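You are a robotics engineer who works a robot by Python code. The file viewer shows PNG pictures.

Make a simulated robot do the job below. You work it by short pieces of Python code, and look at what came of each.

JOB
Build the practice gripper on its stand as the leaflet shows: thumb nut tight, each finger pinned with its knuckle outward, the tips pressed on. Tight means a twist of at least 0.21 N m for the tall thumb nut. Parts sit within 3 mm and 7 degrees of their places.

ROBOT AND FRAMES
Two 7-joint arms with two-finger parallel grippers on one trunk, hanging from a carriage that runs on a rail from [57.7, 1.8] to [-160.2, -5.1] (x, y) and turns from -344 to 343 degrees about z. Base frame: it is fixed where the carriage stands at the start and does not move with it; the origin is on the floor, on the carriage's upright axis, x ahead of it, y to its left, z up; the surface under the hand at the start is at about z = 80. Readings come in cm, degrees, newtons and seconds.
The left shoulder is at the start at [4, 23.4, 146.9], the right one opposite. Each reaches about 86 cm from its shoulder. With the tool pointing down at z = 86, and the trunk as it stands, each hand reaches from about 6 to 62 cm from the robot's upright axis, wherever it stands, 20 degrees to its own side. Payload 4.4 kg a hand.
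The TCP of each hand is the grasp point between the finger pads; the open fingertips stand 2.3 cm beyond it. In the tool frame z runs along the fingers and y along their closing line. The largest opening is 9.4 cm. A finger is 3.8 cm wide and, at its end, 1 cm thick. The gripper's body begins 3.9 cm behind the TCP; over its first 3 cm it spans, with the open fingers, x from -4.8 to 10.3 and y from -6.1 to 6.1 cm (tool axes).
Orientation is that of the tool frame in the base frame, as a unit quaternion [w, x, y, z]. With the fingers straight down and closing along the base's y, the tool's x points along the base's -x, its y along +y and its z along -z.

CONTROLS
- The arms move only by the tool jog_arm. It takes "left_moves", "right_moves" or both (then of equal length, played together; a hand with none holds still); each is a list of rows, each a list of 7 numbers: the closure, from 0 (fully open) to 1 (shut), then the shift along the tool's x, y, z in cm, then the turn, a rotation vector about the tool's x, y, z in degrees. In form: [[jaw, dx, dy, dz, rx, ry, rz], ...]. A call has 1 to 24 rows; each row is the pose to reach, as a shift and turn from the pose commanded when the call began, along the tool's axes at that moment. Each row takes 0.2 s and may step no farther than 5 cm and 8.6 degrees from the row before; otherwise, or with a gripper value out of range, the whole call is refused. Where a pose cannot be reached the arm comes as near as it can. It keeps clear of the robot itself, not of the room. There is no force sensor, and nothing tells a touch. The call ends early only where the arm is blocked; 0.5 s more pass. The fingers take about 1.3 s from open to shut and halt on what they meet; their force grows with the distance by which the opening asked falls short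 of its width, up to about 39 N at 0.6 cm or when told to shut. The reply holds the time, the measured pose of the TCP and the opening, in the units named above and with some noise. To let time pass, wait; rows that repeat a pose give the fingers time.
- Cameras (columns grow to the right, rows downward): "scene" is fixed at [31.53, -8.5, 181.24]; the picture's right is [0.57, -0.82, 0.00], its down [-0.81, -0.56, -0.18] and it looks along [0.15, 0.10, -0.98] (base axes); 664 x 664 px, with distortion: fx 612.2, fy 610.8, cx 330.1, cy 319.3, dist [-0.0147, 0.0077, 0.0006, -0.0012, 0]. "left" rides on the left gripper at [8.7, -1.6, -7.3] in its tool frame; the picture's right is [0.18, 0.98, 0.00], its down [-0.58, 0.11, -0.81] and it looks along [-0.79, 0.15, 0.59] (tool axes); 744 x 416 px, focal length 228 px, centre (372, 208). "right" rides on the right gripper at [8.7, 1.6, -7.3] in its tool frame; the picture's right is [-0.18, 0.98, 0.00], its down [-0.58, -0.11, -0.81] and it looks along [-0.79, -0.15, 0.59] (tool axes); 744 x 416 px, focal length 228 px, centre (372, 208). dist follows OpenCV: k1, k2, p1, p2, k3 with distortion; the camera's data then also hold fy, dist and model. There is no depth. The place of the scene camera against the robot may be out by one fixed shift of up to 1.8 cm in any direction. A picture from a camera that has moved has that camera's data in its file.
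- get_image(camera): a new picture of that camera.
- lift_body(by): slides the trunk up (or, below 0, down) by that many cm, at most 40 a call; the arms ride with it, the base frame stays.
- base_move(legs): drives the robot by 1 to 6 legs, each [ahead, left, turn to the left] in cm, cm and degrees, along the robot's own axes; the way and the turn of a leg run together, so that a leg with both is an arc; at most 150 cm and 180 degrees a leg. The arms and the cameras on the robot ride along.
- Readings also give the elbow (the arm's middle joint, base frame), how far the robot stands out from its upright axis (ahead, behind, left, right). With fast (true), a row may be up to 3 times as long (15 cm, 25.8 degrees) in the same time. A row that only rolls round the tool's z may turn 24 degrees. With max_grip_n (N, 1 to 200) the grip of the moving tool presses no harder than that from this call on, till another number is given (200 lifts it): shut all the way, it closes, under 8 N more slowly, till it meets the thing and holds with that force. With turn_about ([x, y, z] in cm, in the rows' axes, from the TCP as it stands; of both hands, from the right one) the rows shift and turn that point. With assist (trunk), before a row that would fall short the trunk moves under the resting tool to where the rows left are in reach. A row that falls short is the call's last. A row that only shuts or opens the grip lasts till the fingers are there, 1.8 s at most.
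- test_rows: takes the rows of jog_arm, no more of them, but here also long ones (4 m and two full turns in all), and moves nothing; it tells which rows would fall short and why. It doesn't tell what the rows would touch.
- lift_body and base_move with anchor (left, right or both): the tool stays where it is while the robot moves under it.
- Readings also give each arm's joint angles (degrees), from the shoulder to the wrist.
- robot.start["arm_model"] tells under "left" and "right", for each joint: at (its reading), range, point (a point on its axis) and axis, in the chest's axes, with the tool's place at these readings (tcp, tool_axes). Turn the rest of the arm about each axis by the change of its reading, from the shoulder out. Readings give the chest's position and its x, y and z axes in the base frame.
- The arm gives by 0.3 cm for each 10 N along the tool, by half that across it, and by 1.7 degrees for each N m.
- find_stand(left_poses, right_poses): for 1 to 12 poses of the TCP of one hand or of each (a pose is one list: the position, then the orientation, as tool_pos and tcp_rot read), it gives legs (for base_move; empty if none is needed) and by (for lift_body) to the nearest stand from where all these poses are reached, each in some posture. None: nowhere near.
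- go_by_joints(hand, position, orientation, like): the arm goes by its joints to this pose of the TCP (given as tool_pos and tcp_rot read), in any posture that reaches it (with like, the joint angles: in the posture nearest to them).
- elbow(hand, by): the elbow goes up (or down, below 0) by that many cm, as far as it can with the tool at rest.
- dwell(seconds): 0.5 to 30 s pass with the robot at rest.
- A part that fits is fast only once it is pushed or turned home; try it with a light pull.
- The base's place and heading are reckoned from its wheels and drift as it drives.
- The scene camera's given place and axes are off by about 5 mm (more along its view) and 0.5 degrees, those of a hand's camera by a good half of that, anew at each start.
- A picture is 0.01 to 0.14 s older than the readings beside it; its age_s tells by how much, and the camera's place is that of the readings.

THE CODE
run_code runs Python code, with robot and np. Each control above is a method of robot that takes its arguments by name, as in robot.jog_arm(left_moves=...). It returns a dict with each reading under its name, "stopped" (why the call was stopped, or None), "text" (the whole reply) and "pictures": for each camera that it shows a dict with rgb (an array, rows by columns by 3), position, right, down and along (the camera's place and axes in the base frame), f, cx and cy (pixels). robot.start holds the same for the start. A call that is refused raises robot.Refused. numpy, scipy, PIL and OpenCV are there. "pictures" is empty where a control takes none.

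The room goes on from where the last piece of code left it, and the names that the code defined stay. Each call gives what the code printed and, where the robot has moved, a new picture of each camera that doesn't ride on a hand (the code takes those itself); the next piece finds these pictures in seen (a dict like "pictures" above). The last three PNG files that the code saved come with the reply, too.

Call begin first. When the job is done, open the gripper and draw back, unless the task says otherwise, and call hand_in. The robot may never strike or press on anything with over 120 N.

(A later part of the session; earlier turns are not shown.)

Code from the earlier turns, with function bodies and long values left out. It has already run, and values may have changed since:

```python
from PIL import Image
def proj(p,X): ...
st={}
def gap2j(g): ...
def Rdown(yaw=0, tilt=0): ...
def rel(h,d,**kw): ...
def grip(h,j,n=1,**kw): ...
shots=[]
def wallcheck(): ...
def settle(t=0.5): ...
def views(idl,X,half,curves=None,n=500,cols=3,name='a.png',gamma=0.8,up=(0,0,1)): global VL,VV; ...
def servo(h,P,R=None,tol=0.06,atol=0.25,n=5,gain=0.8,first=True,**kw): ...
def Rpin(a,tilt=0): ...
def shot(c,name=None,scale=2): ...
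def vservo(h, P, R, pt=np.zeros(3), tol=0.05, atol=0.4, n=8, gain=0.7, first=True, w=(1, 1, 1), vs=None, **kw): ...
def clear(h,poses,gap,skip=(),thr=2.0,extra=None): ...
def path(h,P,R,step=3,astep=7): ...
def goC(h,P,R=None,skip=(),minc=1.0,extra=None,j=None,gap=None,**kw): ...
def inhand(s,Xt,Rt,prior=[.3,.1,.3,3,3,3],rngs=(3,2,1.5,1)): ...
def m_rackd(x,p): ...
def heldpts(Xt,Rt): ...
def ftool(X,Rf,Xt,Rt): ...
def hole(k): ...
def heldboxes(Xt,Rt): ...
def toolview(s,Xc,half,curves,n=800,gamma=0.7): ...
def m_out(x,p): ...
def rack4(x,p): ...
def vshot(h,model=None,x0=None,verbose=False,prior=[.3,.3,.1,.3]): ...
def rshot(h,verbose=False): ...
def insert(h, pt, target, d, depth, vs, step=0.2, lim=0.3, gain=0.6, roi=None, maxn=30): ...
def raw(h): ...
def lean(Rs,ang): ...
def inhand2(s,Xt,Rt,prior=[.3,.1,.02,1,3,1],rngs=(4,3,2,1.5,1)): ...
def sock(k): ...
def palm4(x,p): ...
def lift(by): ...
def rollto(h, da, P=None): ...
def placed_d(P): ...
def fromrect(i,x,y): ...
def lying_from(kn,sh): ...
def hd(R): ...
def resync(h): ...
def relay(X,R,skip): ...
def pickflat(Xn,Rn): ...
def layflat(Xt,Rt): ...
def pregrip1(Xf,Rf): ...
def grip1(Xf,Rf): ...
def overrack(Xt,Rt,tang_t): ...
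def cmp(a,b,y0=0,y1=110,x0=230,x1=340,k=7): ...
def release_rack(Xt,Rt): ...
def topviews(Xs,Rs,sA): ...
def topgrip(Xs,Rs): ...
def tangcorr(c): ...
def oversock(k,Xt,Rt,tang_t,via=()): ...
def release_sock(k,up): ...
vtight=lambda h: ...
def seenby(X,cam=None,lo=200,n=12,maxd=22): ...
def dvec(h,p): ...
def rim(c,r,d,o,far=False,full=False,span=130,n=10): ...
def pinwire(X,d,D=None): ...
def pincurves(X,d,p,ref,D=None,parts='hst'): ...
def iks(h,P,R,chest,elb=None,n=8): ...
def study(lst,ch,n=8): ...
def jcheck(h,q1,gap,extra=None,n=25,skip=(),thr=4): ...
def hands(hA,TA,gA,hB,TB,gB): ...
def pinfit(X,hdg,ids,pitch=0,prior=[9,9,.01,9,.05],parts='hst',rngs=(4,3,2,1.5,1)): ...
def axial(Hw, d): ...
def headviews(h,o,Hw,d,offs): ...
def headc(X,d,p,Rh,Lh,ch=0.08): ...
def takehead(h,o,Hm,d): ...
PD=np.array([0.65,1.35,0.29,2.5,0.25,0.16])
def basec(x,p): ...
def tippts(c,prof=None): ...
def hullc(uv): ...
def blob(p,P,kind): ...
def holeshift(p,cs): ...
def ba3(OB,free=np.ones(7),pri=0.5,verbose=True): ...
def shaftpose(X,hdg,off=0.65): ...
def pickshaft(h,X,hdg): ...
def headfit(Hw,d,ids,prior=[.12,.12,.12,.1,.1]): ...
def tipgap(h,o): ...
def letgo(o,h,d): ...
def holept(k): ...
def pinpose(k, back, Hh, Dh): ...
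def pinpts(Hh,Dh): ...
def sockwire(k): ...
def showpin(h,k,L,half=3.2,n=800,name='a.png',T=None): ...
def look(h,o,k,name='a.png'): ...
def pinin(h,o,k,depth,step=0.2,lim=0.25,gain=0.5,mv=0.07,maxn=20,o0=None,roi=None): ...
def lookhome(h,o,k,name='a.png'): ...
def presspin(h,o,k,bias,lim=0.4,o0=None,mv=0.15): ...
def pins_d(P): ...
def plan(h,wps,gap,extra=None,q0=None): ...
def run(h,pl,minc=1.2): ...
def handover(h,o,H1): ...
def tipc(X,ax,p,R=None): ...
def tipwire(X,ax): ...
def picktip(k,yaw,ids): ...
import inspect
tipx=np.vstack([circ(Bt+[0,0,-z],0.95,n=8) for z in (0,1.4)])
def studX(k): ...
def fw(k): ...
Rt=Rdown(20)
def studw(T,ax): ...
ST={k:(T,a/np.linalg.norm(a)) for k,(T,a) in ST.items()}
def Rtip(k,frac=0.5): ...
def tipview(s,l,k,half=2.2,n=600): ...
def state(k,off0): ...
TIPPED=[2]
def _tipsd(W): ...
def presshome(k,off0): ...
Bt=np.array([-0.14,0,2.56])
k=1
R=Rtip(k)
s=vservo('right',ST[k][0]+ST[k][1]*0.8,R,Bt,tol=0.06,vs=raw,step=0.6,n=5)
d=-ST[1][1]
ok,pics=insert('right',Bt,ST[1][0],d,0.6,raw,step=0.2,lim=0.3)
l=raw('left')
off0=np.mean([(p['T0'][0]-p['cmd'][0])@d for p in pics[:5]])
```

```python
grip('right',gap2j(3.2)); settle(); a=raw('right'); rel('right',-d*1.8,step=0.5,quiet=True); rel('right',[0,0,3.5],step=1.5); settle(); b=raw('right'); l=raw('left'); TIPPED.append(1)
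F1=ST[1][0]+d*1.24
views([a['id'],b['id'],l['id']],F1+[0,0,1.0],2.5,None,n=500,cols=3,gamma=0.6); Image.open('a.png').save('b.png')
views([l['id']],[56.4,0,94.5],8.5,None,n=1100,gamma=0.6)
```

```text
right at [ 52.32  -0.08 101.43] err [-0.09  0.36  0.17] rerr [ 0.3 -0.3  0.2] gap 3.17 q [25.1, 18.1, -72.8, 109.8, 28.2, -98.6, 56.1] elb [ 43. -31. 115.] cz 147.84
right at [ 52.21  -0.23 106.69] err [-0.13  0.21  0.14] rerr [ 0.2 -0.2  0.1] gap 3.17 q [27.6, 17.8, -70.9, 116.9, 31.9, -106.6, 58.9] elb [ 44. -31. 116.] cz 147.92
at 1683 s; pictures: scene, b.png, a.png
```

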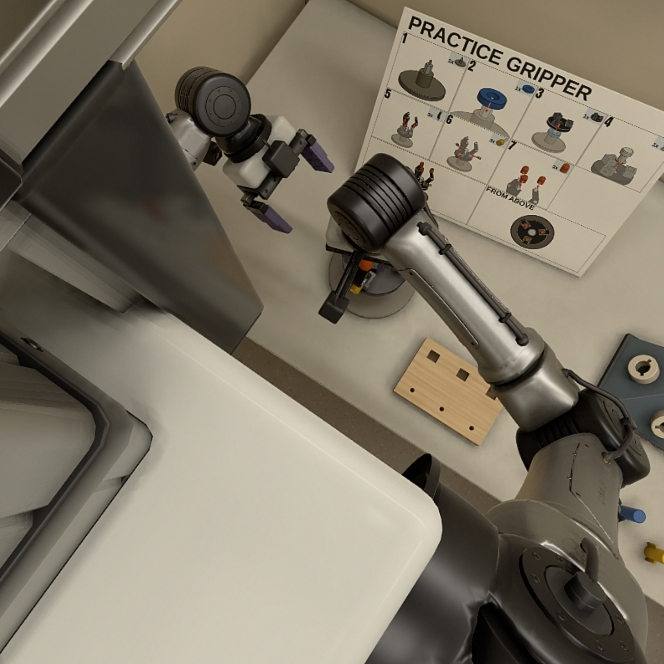

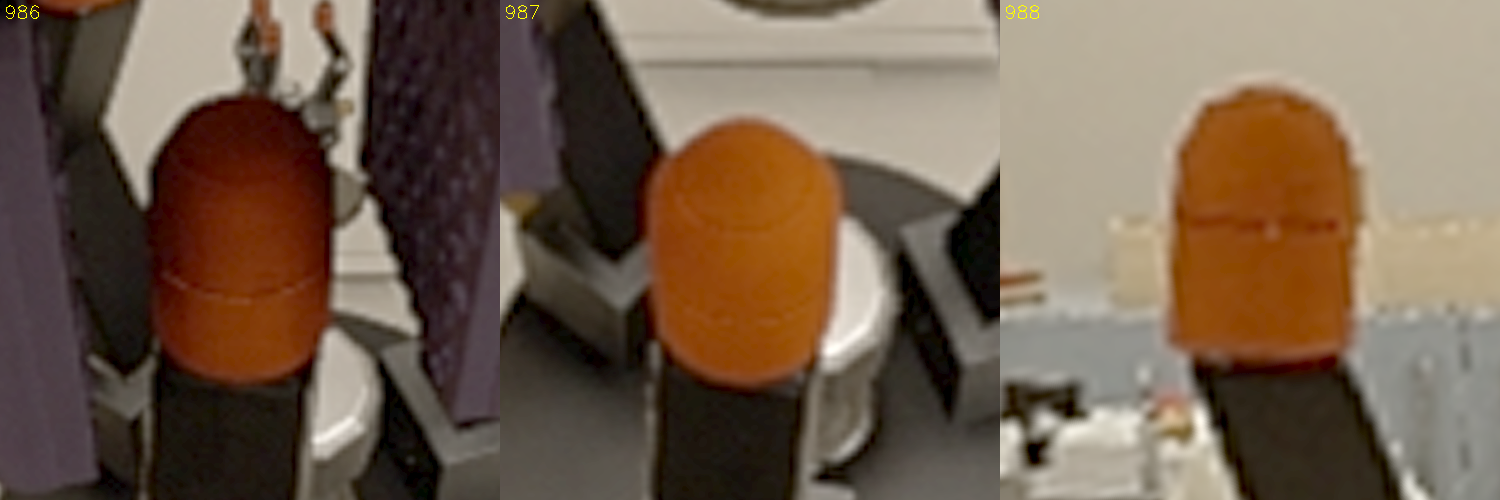

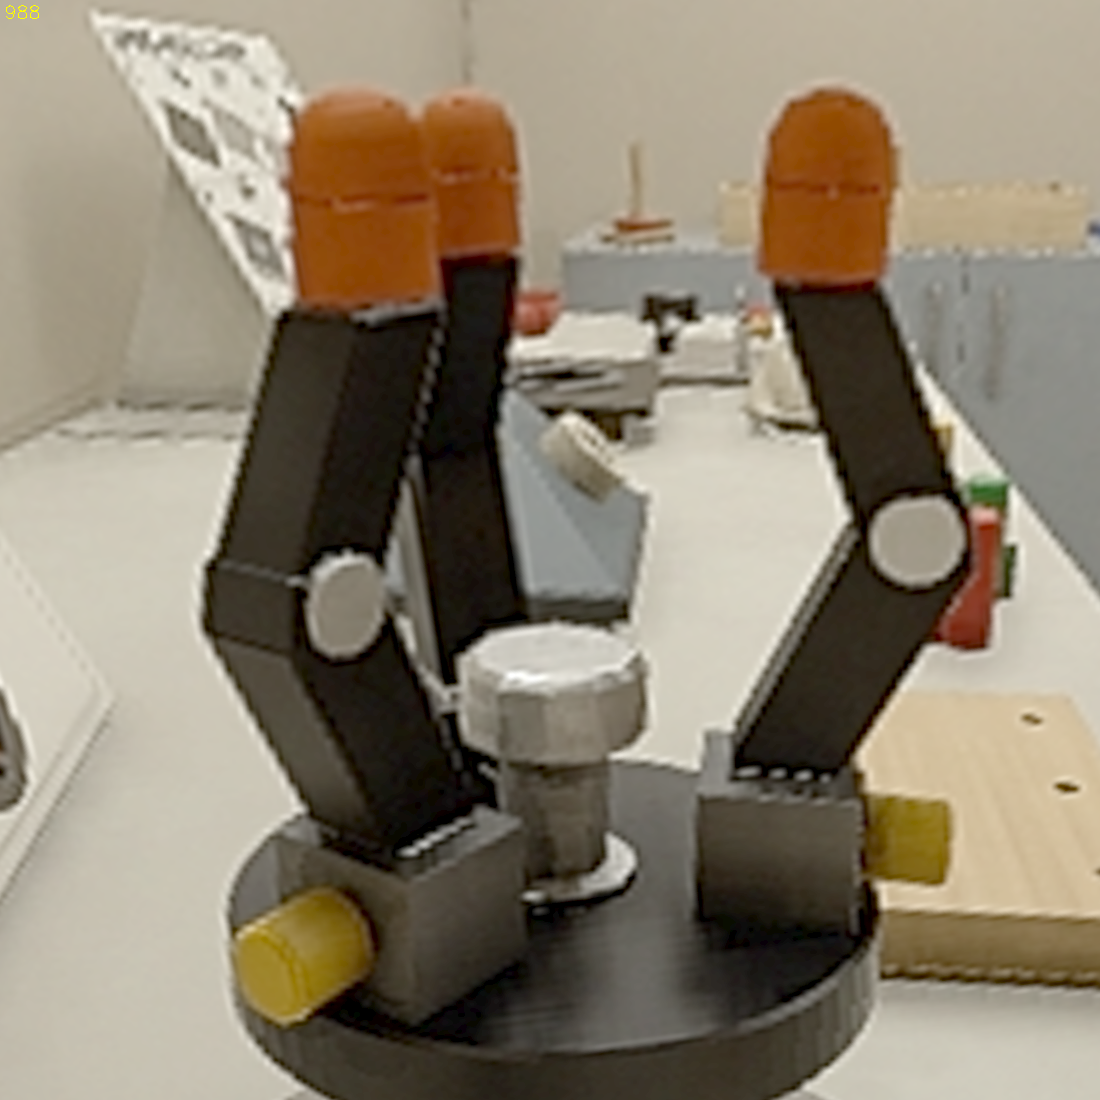

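```python
goC('right',[50,-8,107],Rt); goC('right',[46,-12,100],Rdown(45)); settle(); v1=raw('right')['id']
goC('right',[52,-13,96],Rdown(45)); settle(); v2=raw('right')['id']
views([836,l['id'],v1,v2],[56.4,0,90.5],7.5,None,n=700,cols=2,gamma=0.6)
```

```text
right at [ 49.9   -7.75 106.85] err [-0.1   0.25 -0.15] rerr [ 0.3 -0.5  0.1] gap 3.17 q [23.7, 30.0, -68.4, 126.8, 33.7, -104.3, 57.3] elb [ 41. -39. 118.] cz 147.92
right at [ 45.82 -11.6   99.95] err [-0.18  0.4  -0.05] rerr [ 0.3 -0.2  0.3] gap 3.17 q [21.9, 38.3, -79.0, 123.7, 28.3, -89.3, 34.9] elb [ 38. -43. 119.] cz 147.92
right at [ 51.73 -12.7   95.93] err [-0.27  0.3  -0.07] rerr [ 0.3 -0.2  0.3] gap 3.17 q [25.6, 36.9, -77.7, 111.0, 32.9, -81.2, 27.8] elb [ 41. -43. 120.] cz 147.91
at 1687 s; pictures: scene, a.png
```

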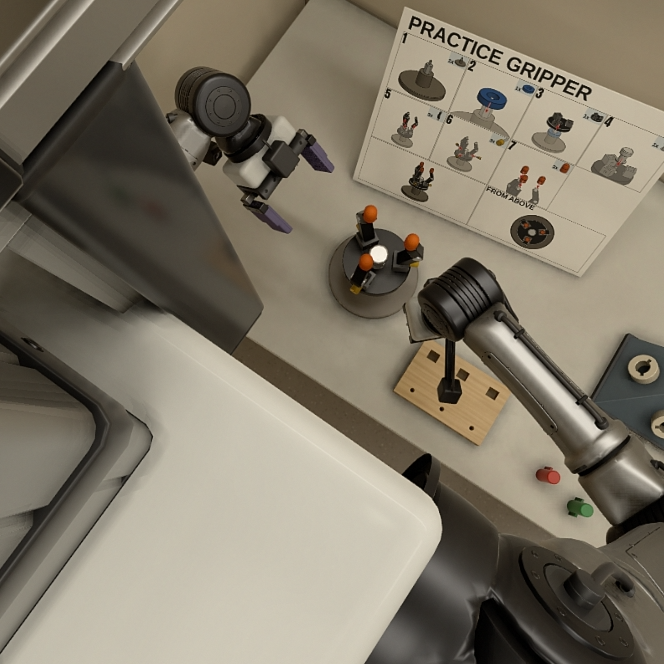

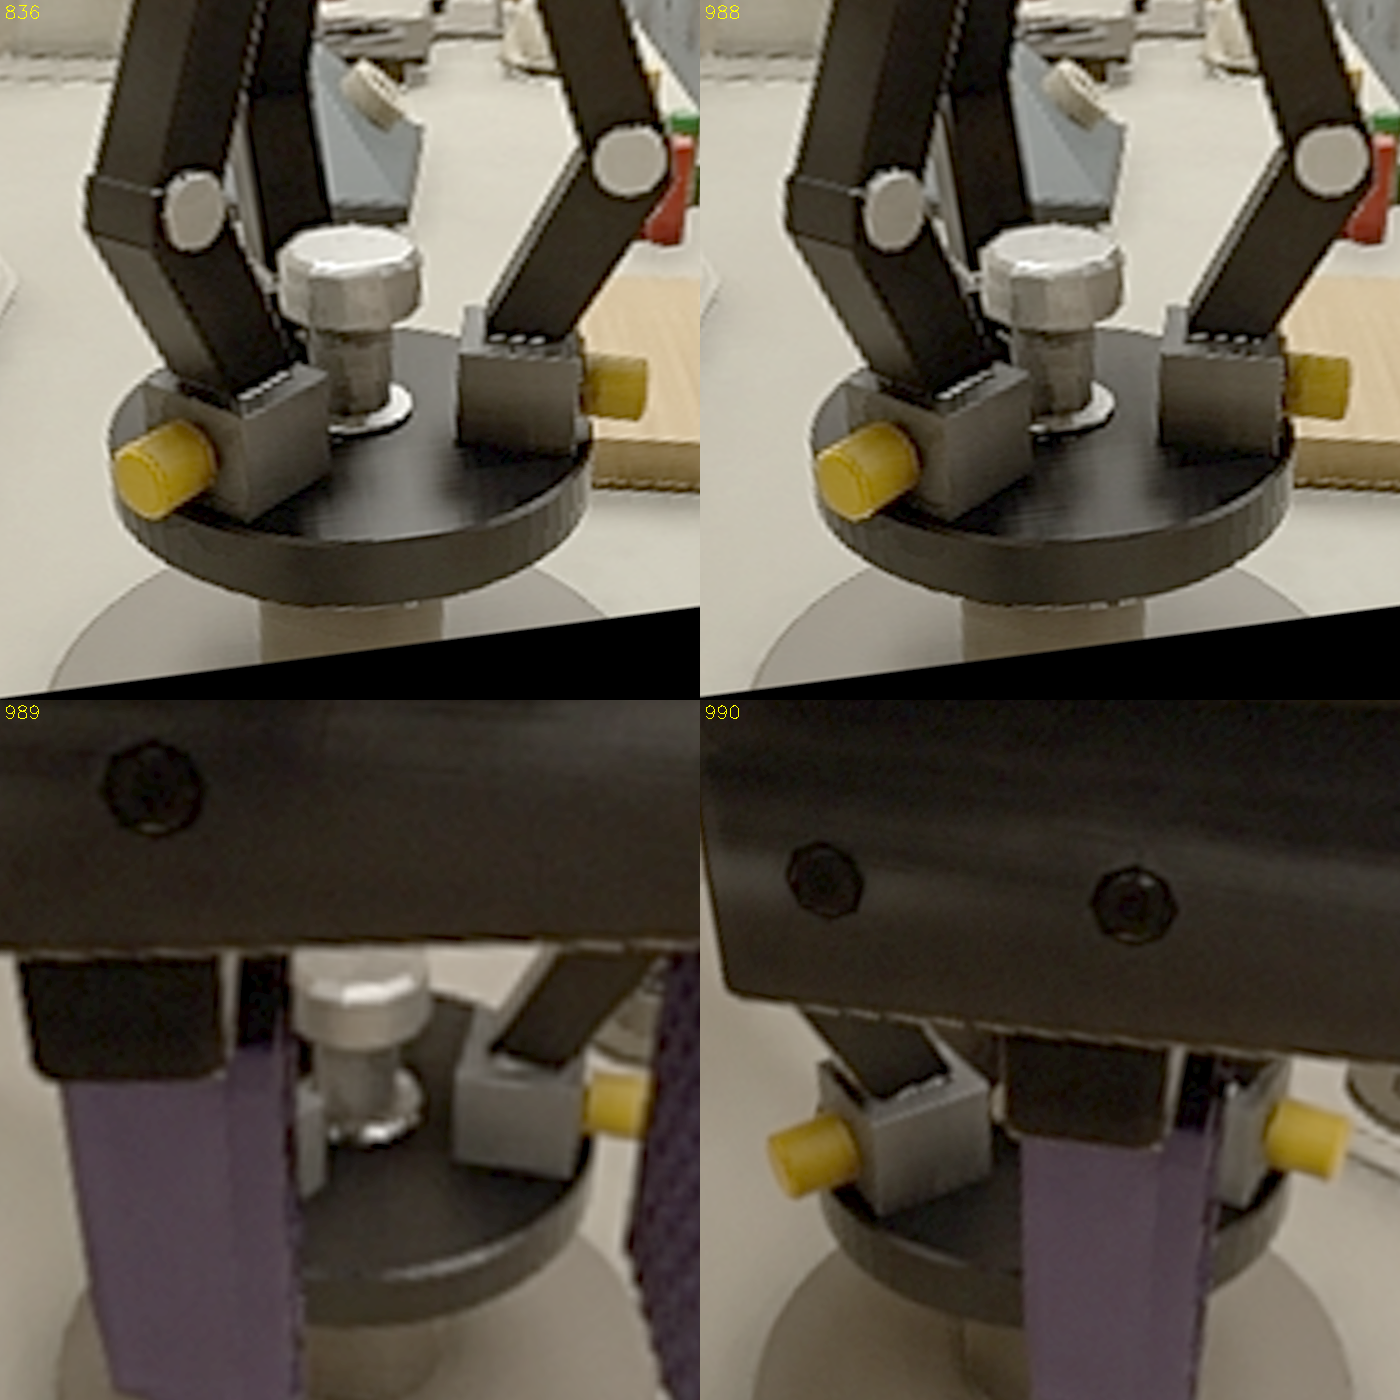

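```python
rows=[]
for k,idl in ((0,[836,l['id']]),(1,[l['id'],v2]),(2,[v1,v2])):
    F,dd,_=holept(k)
    views(idl,F-dd*0.3,2.0,None,n=380,gamma=0.55); A=np.array(Image.open('a.png'))
    views(idl,F-dd*0.3,2.0,pinwire(F,dd)[:2],n=380,gamma=0.55); rows.append(np.hstack([A,np.array(Image.open('a.png'))]))
Image.fromarray(np.vstack(rows)).save('a.png')
sc=robot.get_image(camera='scene')['pictures']['scene']['rgb']
Image.fromarray(sc[0:330,310:664]).resize((1239,1155),Image.LANCZOS).save('b.png')
```

```text
at 1687 s; pictures: a.png, b.png
```

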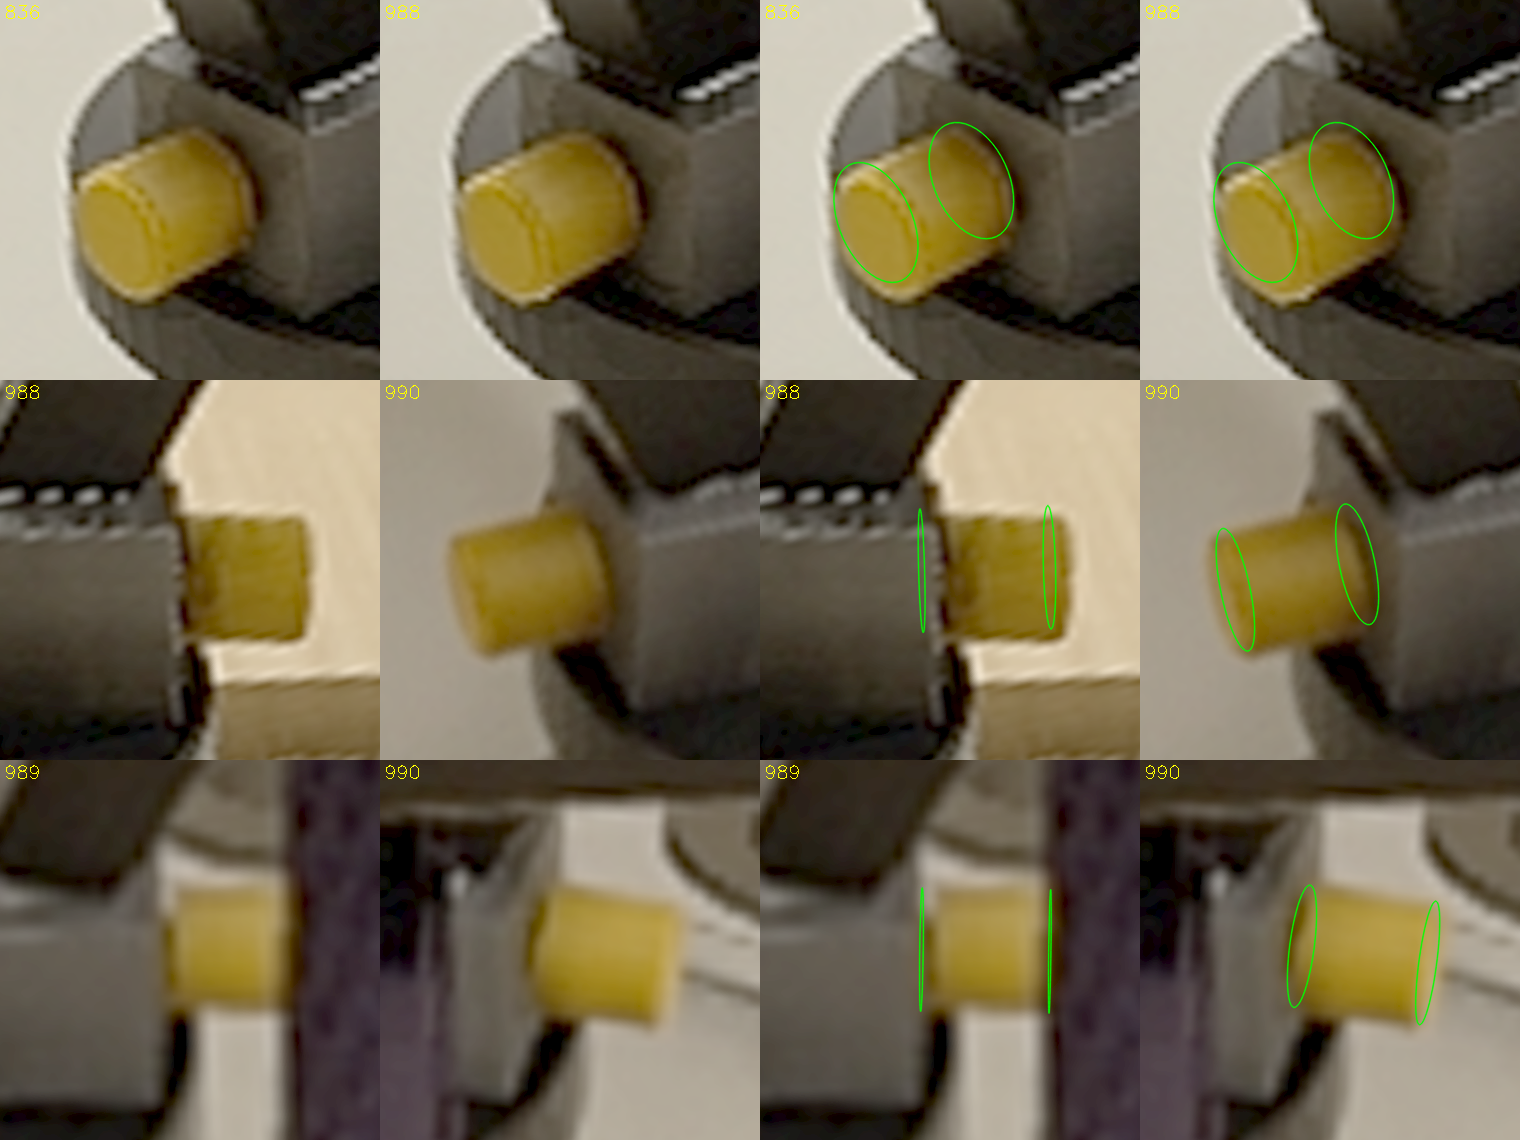

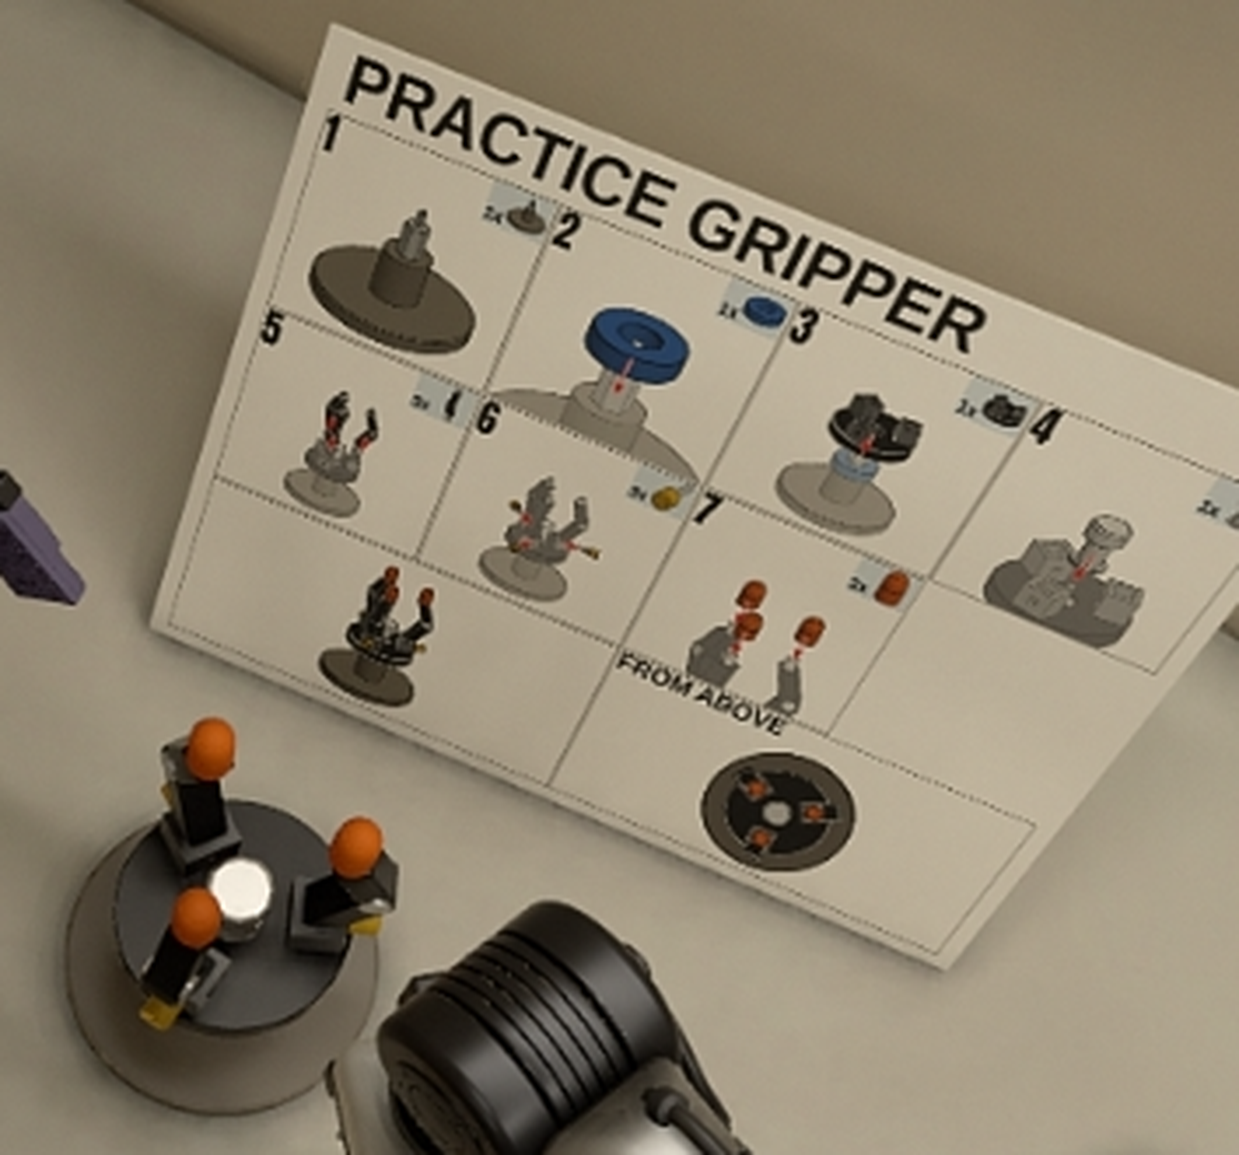

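```python
F,dd,_=holept(2); idl=[942,943,946,947,949]
views(idl,F-dd*0.3,1.8,None,n=320,cols=5,gamma=0.5); A=np.array(Image.open('a.png'))
views(idl,F-dd*0.3,1.8,pinwire(F,dd)[:2]+sockwire(2),n=320,cols=5,gamma=0.5); Image.fromarray(np.vstack([A,np.array(Image.open('a.png'))])).save('a.png')
for i in idl: o=np.array(shots[i]['position']); print(i,((o-F)@dd).round(1),np.linalg.norm(o-F).round(1))
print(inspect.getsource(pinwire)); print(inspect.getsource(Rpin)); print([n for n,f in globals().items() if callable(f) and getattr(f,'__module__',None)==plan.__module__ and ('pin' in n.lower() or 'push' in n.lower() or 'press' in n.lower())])
```

```text
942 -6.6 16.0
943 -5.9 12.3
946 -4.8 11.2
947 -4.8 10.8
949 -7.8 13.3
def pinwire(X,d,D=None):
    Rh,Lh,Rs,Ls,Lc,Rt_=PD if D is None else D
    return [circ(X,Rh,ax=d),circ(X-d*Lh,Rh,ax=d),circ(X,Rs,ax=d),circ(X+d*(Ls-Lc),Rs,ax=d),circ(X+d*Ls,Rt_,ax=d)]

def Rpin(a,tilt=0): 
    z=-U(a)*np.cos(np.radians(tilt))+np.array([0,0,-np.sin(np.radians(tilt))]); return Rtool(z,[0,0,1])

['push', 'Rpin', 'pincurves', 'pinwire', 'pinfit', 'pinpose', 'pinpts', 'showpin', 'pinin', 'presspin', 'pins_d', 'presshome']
at 1687 s; pictures: a.png
```

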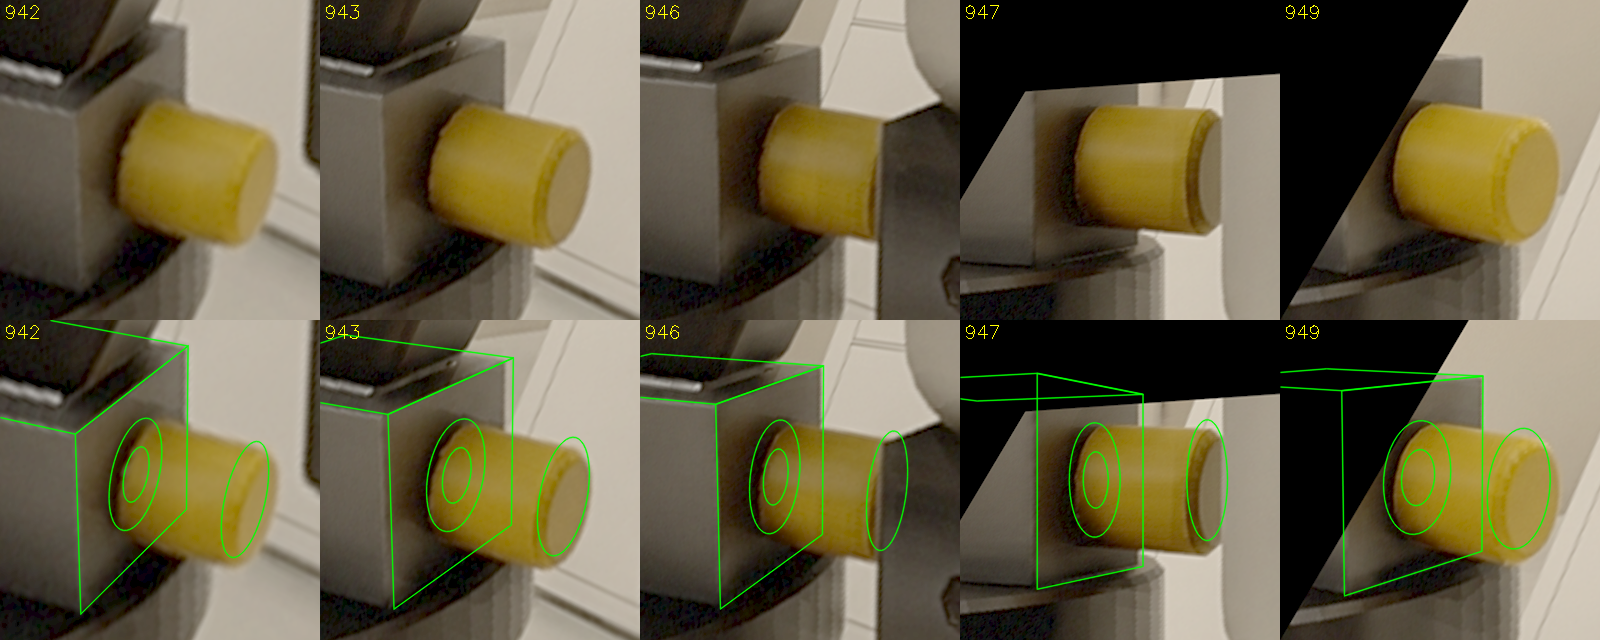

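```python
print(PD)
for k in range(3):
    F,dd,_=holept(k); L=[]
    for s in shots[560:]:
        if s['cam']=='scene': continue
        o=np.array(s['position']); v=o-F; r=np.linalg.norm(v); uv=proj(s,F-dd*0.5)
        if r<26 and abs(v@dd)/r<0.2 and (F-o)@np.array(s['along'])>0 and 20<uv[0]<724 and 10<uv[1]<215: L.append((s['id'],s['cam'][0],round(r),round(float(v@dd/r),2)))
    print(k,len(L),L[-60:])
```

```text
[0.65 1.35 0.29 2.5  0.25 0.16]
0 32 [(759, 'r', 24, 0.19), (760, 'r', 24, 0.19), (764, 'r', 24, 0.19), (767, 'r', 24, 0.19), (769, 'r', 24, 0.19), (771, 'r', 24, 0.19), (773, 'r', 24, 0.19), (775, 'r', 24, 0.19), (777, 'r', 24, 0.19), (779, 'r', 24, 0.19), (781, 'r', 24, 0.19), (783, 'r', 24, 0.19), (785, 'r', 24, 0.19), (787, 'r', 24, 0.19), (789, 'r', 24, 0.19), (792, 'r', 24, 0.19), (794, 'r', 24, 0.19), (796, 'r', 24, 0.19), (798, 'r', 24, 0.19), (800, 'r', 24, 0.19), (802, 'r', 24, 0.19), (804, 'r', 24, 0.19), (806, 'r', 24, 0.19), (808, 'r', 24, 0.19), (814, 'r', 24, 0.19), (816, 'r', 24, 0.19), (818, 'r', 24, 0.19), (820, 'r', 24, 0.19), (822, 'r', 24, 0.19), (824, 'r', 24, 0.19), (826, 'r', 24, 0.19), (828, 'r', 24, 0.19)]
1 31 [(580, 'l', 23, -0.13), (582, 'l', 23, -0.13), (592, 'l', 23, -0.13), (595, 'l', 23, -0.13), (597, 'l', 23, -0.13), (599, 'l', 23, -0.13), (601, 'l', 23, -0.13), (603, 'l', 23, -0.13), (605, 'l', 23, -0.13), (607, 'l', 23, -0.13), (609, 'l', 23, -0.13), (611, 'l', 23, -0.13), (613, 'l', 23, -0.13), (615, 'l', 23, -0.13), (618, 'l', 23, -0.13), (620, 'l', 23, -0.13), (622, 'l', 23, -0.13), (624, 'l', 23, -0.13), (626, 'l', 23, -0.13), (628, 'l', 23, -0.13), (630, 'l', 23, -0.13), (632, 'l', 23, -0.13), (638, 'l', 23, -0.13), (640, 'l', 23, -0.13), (642, 'l', 23, -0.13), (644, 'l', 23, -0.13), (646, 'l', 23, -0.13), (648, 'l',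 23, -0.13), (650, 'l', 23, -0.13), (652, 'l', 23, -0.13), (743, 'r', 24, -0.12)]
2 74 [(705, 'l', 25, 0.03), (707, 'l', 25, 0.03), (710, 'l', 25, 0.03), (712, 'l', 25, 0.03), (714, 'l', 25, 0.03), (716, 'l', 25, 0.03), (718, 'l', 25, 0.03), (720, 'l', 25, 0.03), (722, 'l', 25, 0.03), (724, 'l', 25, 0.03), (728, 'l', 25, 0.03), (730, 'l', 25, 0.03), (732, 'l', 25, 0.03), (734, 'l', 25, 0.03), (736, 'l', 25, 0.03), (738, 'l', 25, 0.03), (740, 'l', 25, 0.03), (742, 'l', 25, 0.03), (839, 'r', 25, 0.16), (841, 'r', 23, 0.16), (842, 'r', 23, 0.15), (843, 'r', 23, 0.14), (844, 'r', 23, 0.15), (845, 'r', 23, 0.15), (846, 'r', 23, 0.15), (847, 'r', 23, 0.15), (848, 'r', 23, 0.14), (850, 'r', 23, 0.14), (851, 'r', 23, 0.15), (852, 'r', 22, 0.15), (853, 'r', 22, 0.15), (854, 'r', 22, 0.16), (855, 'r', 22, 0.15), (856, 'r', 22, 0.16), (857, 'r', 22, 0.16), (858, 'r', 22, 0.16), (860, 'r', 22, 0.16), (861, 'r', 21, 0.16), (862, 'r', 21, 0.17), (863, 'r', 21, 0.16), (864, 'r', 21, 0.17), (865, 'r', 21, 0.17), (866, 'r', 21, 0.16), (868, 'r', 21, 0.16), (870, 'r', 21, 0.16), (872, 'r', 21, 0.17), (874, 'r', 21, 0.17), (876, 'r', 21, 0.16), (878, 'r', 21, 0.16), (880, 'r', 21, 0.17), (882, 'r', 21, 0.17), (883, 'r', 21, 0.17), (884, 'r', 21, 0.17), (885, 'r', 21, 0.17), (886, 'r', 21, 0.17), (887, 'r', 21, 0.17), (889, 'r', 21, 0.17), (891, 'r', 21, 0.17), (892, 'r', 25, 0.14), (990, 'r', 23, -0.2)]
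at 1687 s; pictures: none, as the robot has not moved
```

```python
rows=[]
for k,idl in ((2,[738,742,839,858,892,989]),(1,[650,652,743,836,941,988]),(0,[824,828,838,836,893,988])):
    F,dd,_=holept(k); views(idl,F-dd*0.3,1.8,None,n=265,cols=6,gamma=0.5); rows.append(np.array(Image.open('a.png')))
Image.fromarray(np.vstack(rows)).save('a.png')
```

```text
at 1687 s; pictures: a.png
```

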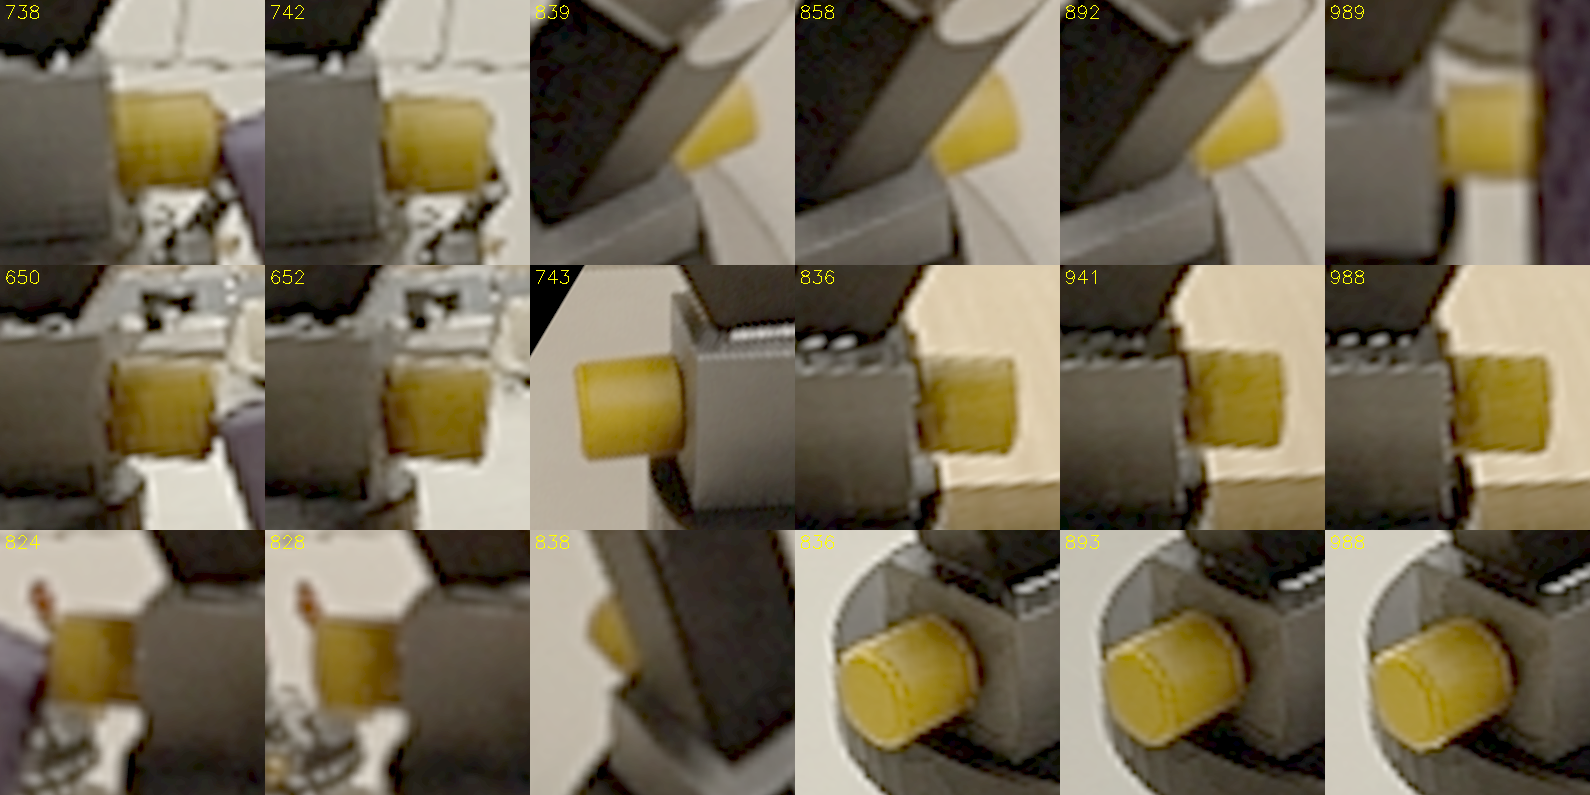

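```python
goC('right',[54,-16,94],Rdown(10)); goC('right',[57.2,-14.8,88],Rdown(-5),minc=2); settle(); w2=raw('right')
goC('right',[60,-16.5,88],Rdown(-5),minc=2); settle(); w1=raw('right')
rows=[]
for k,w in ((2,w2),(1,w1)):
    F,dd,_=holept(k); print(k,((np.array(w['position'])-F)@dd).round(2),proj(w,F).round())
    views([w['id']],F-dd*0.3,1.6,None,n=560,gamma=0.5); A=np.array(Image.open('a.png'))
    views([w['id']],F-dd*0.3,1.6,pinwire(F,dd)[:2]+sockwire(k),n=560,gamma=0.5); rows.append(np.hstack([A,np.array(Image.open('a.png'))]))
Image.fromarray(np.vstack(rows)).save('a.png')
```

```text
right at [ 53.89 -15.71  93.88] err [-0.11  0.29 -0.12] rerr [ 0.3 -0.1 -0.1] gap 3.17 q [18.5, 37.1, -66.4, 106.1, 31.9, -79.8, 52.1] elb [ 37. -43. 119.] cz 147.91
right at [ 57.28 -14.52  87.87] err [ 0.08  0.28 -0.13] rerr [ 0.2  0.2 -0.1] gap 3.17 q [18.1, 29.1, -63.6, 89.4, 30.5, -73.4, 59.3] elb [ 38. -38. 116.] cz 147.92
right at [ 59.84 -16.35  87.82] err [-0.16  0.15 -0.18] rerr [0.2 0.2 0.2] gap 3.17 q [20.2, 29.4, -62.4, 85.9, 33.4, -72.1, 55.4] elb [ 40. -39. 117.] cz 147.92
2 -2.15 [631. 208.]
1 0.23 [ 59182. -28125.]
at 1692 s; pictures: scene, a.png
```

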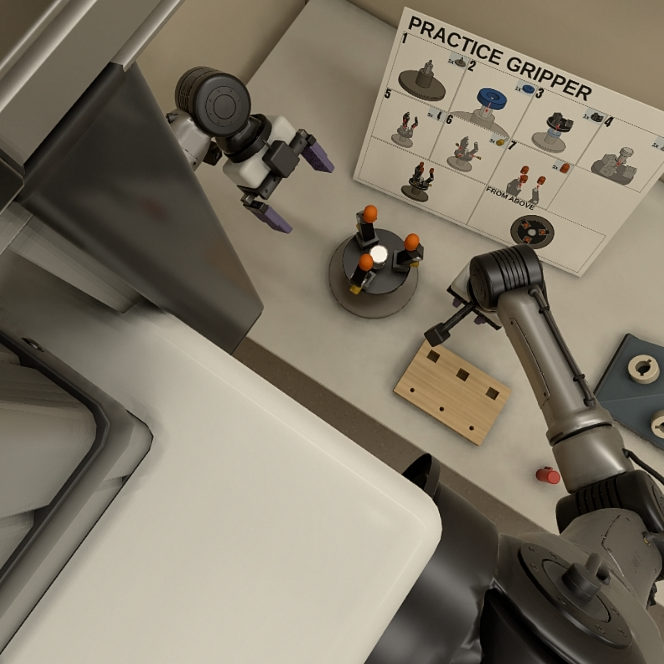

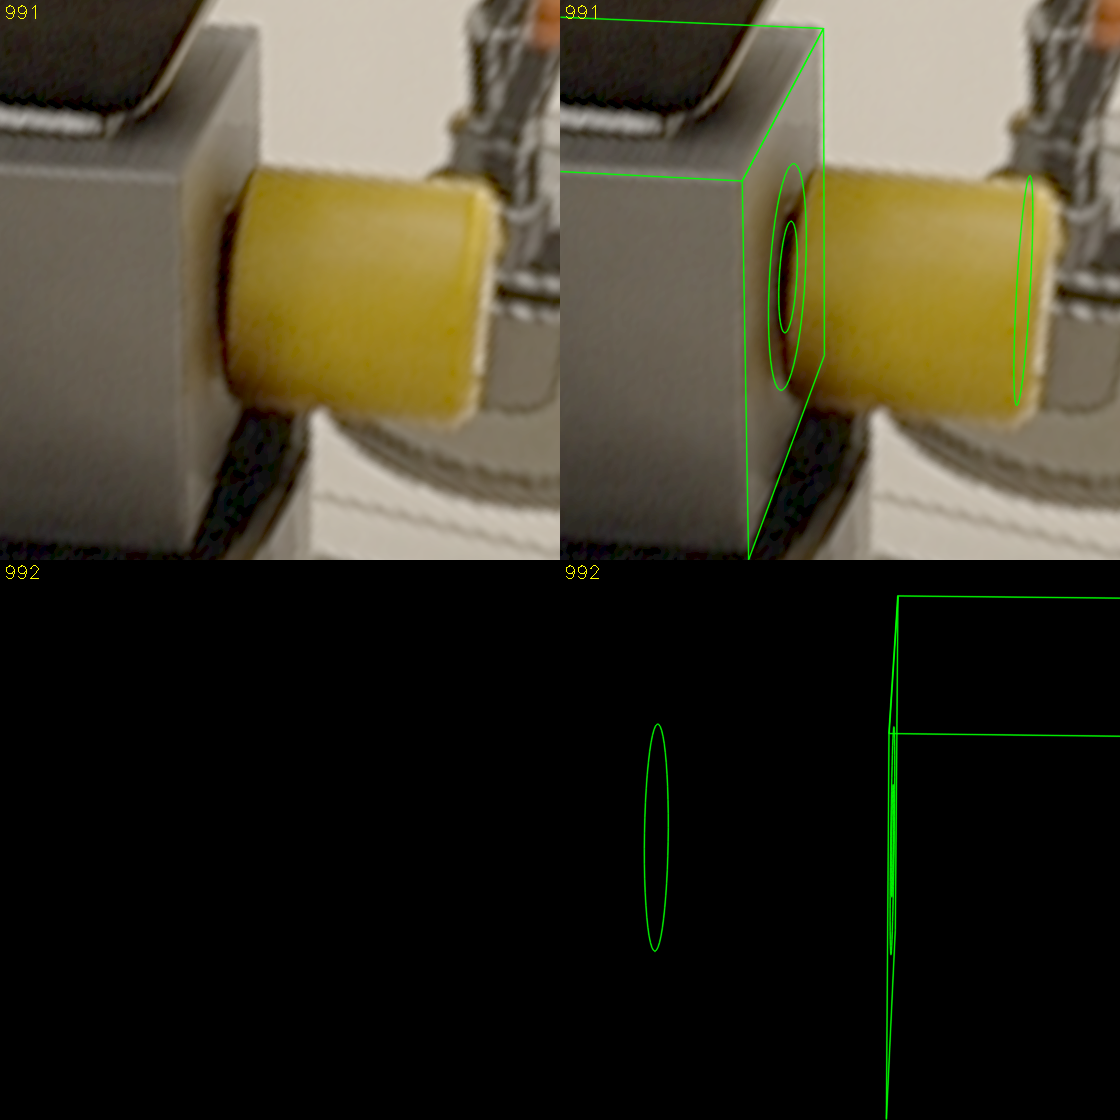

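```python
goC('right',[57,-19,95],Rdown(0),minc=2); goC('right',[46,-22,100],Rdown(10),minc=2); grip('right',0.0,max_grip_n=200); settle()
fin=raw('left')
pl=plan('left',[([53,18,103],Rdown(-88,42),(1,25),None)],9.4); run('left',pl)
lift(8); wallcheck(); settle(3)
sc=robot.get_image(camera='scene')['pictures']['scene']['rgb']; s0=robot.start['pictures']['scene']['rgb']
Image.fromarray(np.hstack([s0,sc])).save('b.png'); l=shot('left'); r=shot('right')
views([l['id']],[56.4,0,92],13,None,n=900,gamma=0.6)
```

```text
right at [ 57.02 -19.22  94.74] err [ 0.02 -0.22 -0.26] rerr [ 0.2 -0.2  0.1] gap 3.17 q [19.6, 39.8, -62.3, 104.2, 36.0, -78.9, 56.3] elb [ 38. -44. 120.] cz 147.92
right at [ 45.76 -21.87  99.8 ] err [-0.24  0.13 -0.2 ] rerr [-0.1 -0.1 -0. ] gap 3.17 q [10.7, 52.7, -65.1, 126.7, 30.1, -81.2, 58.1] elb [ 33. -51. 124.] cz 147.92
right at [ 45.76 -21.89  99.81] err [-0.24  0.11 -0.19] rerr [-0.1 -0.1  0. ] gap 9.41 q [10.7, 52.7, -65.1, 126.7, 30.2, -81.3, 58.0] elb [ 33. -51. 124.] cz 147.92
[ 53  18 103] [ -13.7    0.7    7.3  116.4   45.6 -102.6  -84.6] 0.0 [ 20.4  25.  110.8] elbow y 25.0 26.1 min z tcp 101.6 {}
left at [ 53.09  17.91 103.04] err [ 0.09 -0.09  0.04] rerr [ 0.  -0.  -0.1] gap 9.41 q [-13.7, 2.1, 6.1, 116.5, 46.5, -101.6, -83.3] elb [ 20.  26. 111.] cz 147.96
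left at [ 53.    17.94 110.9 ] err [-0.07  0.04 -0.06] rerr [ 0. -0. -0.] gap 9.41 q [-13.8, 2.0, 6.3, 116.5, 46.5, -101.6, -83.5] elb [ 21.  26. 119.] cz 155.89
right at [ 45.81 -21.9  108.  ] err [-0.19  0.1   0.  ] rerr [ 0.  -0.1 -0. ] gap 9.41 q [11.5, 53.0, -66.1, 126.8, 30.3, -80.9, 58.6] elb [ 32. -51. 132.] cz 155.89
shot 994 left
shot 995 right
at 1702 s; pictures: scene, b.png, a.png
```

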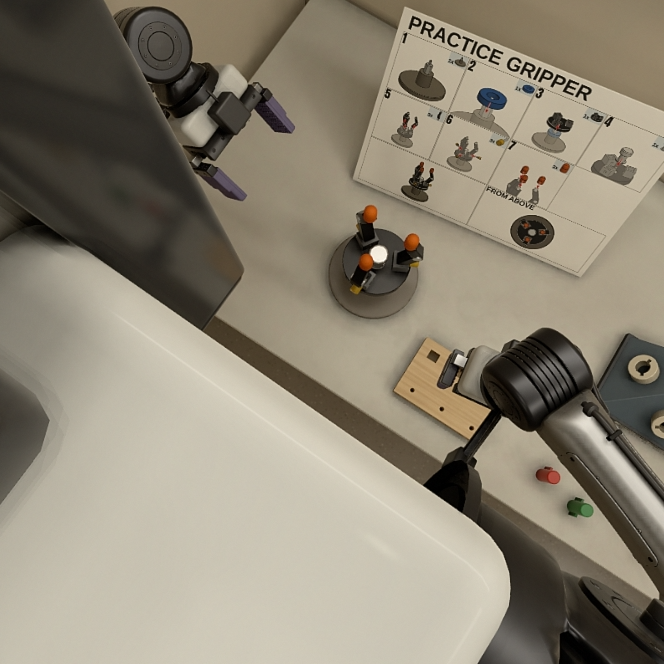

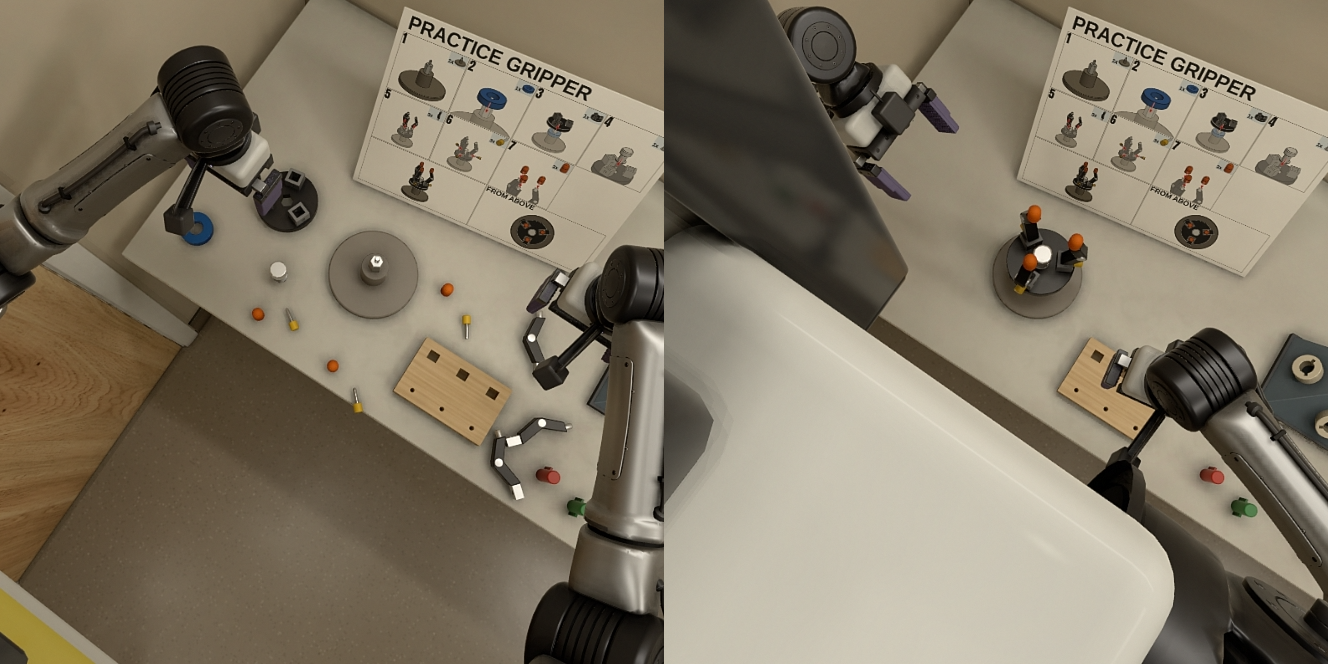

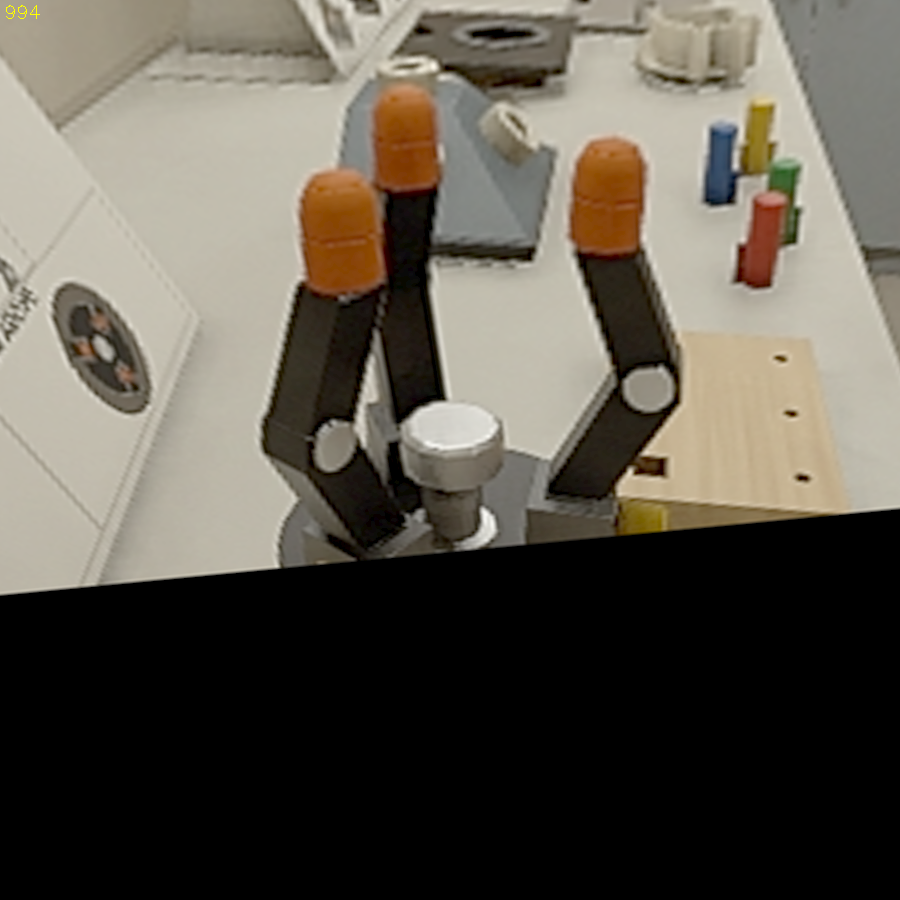

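Request:
hand_in()

```text
Handed in.
```

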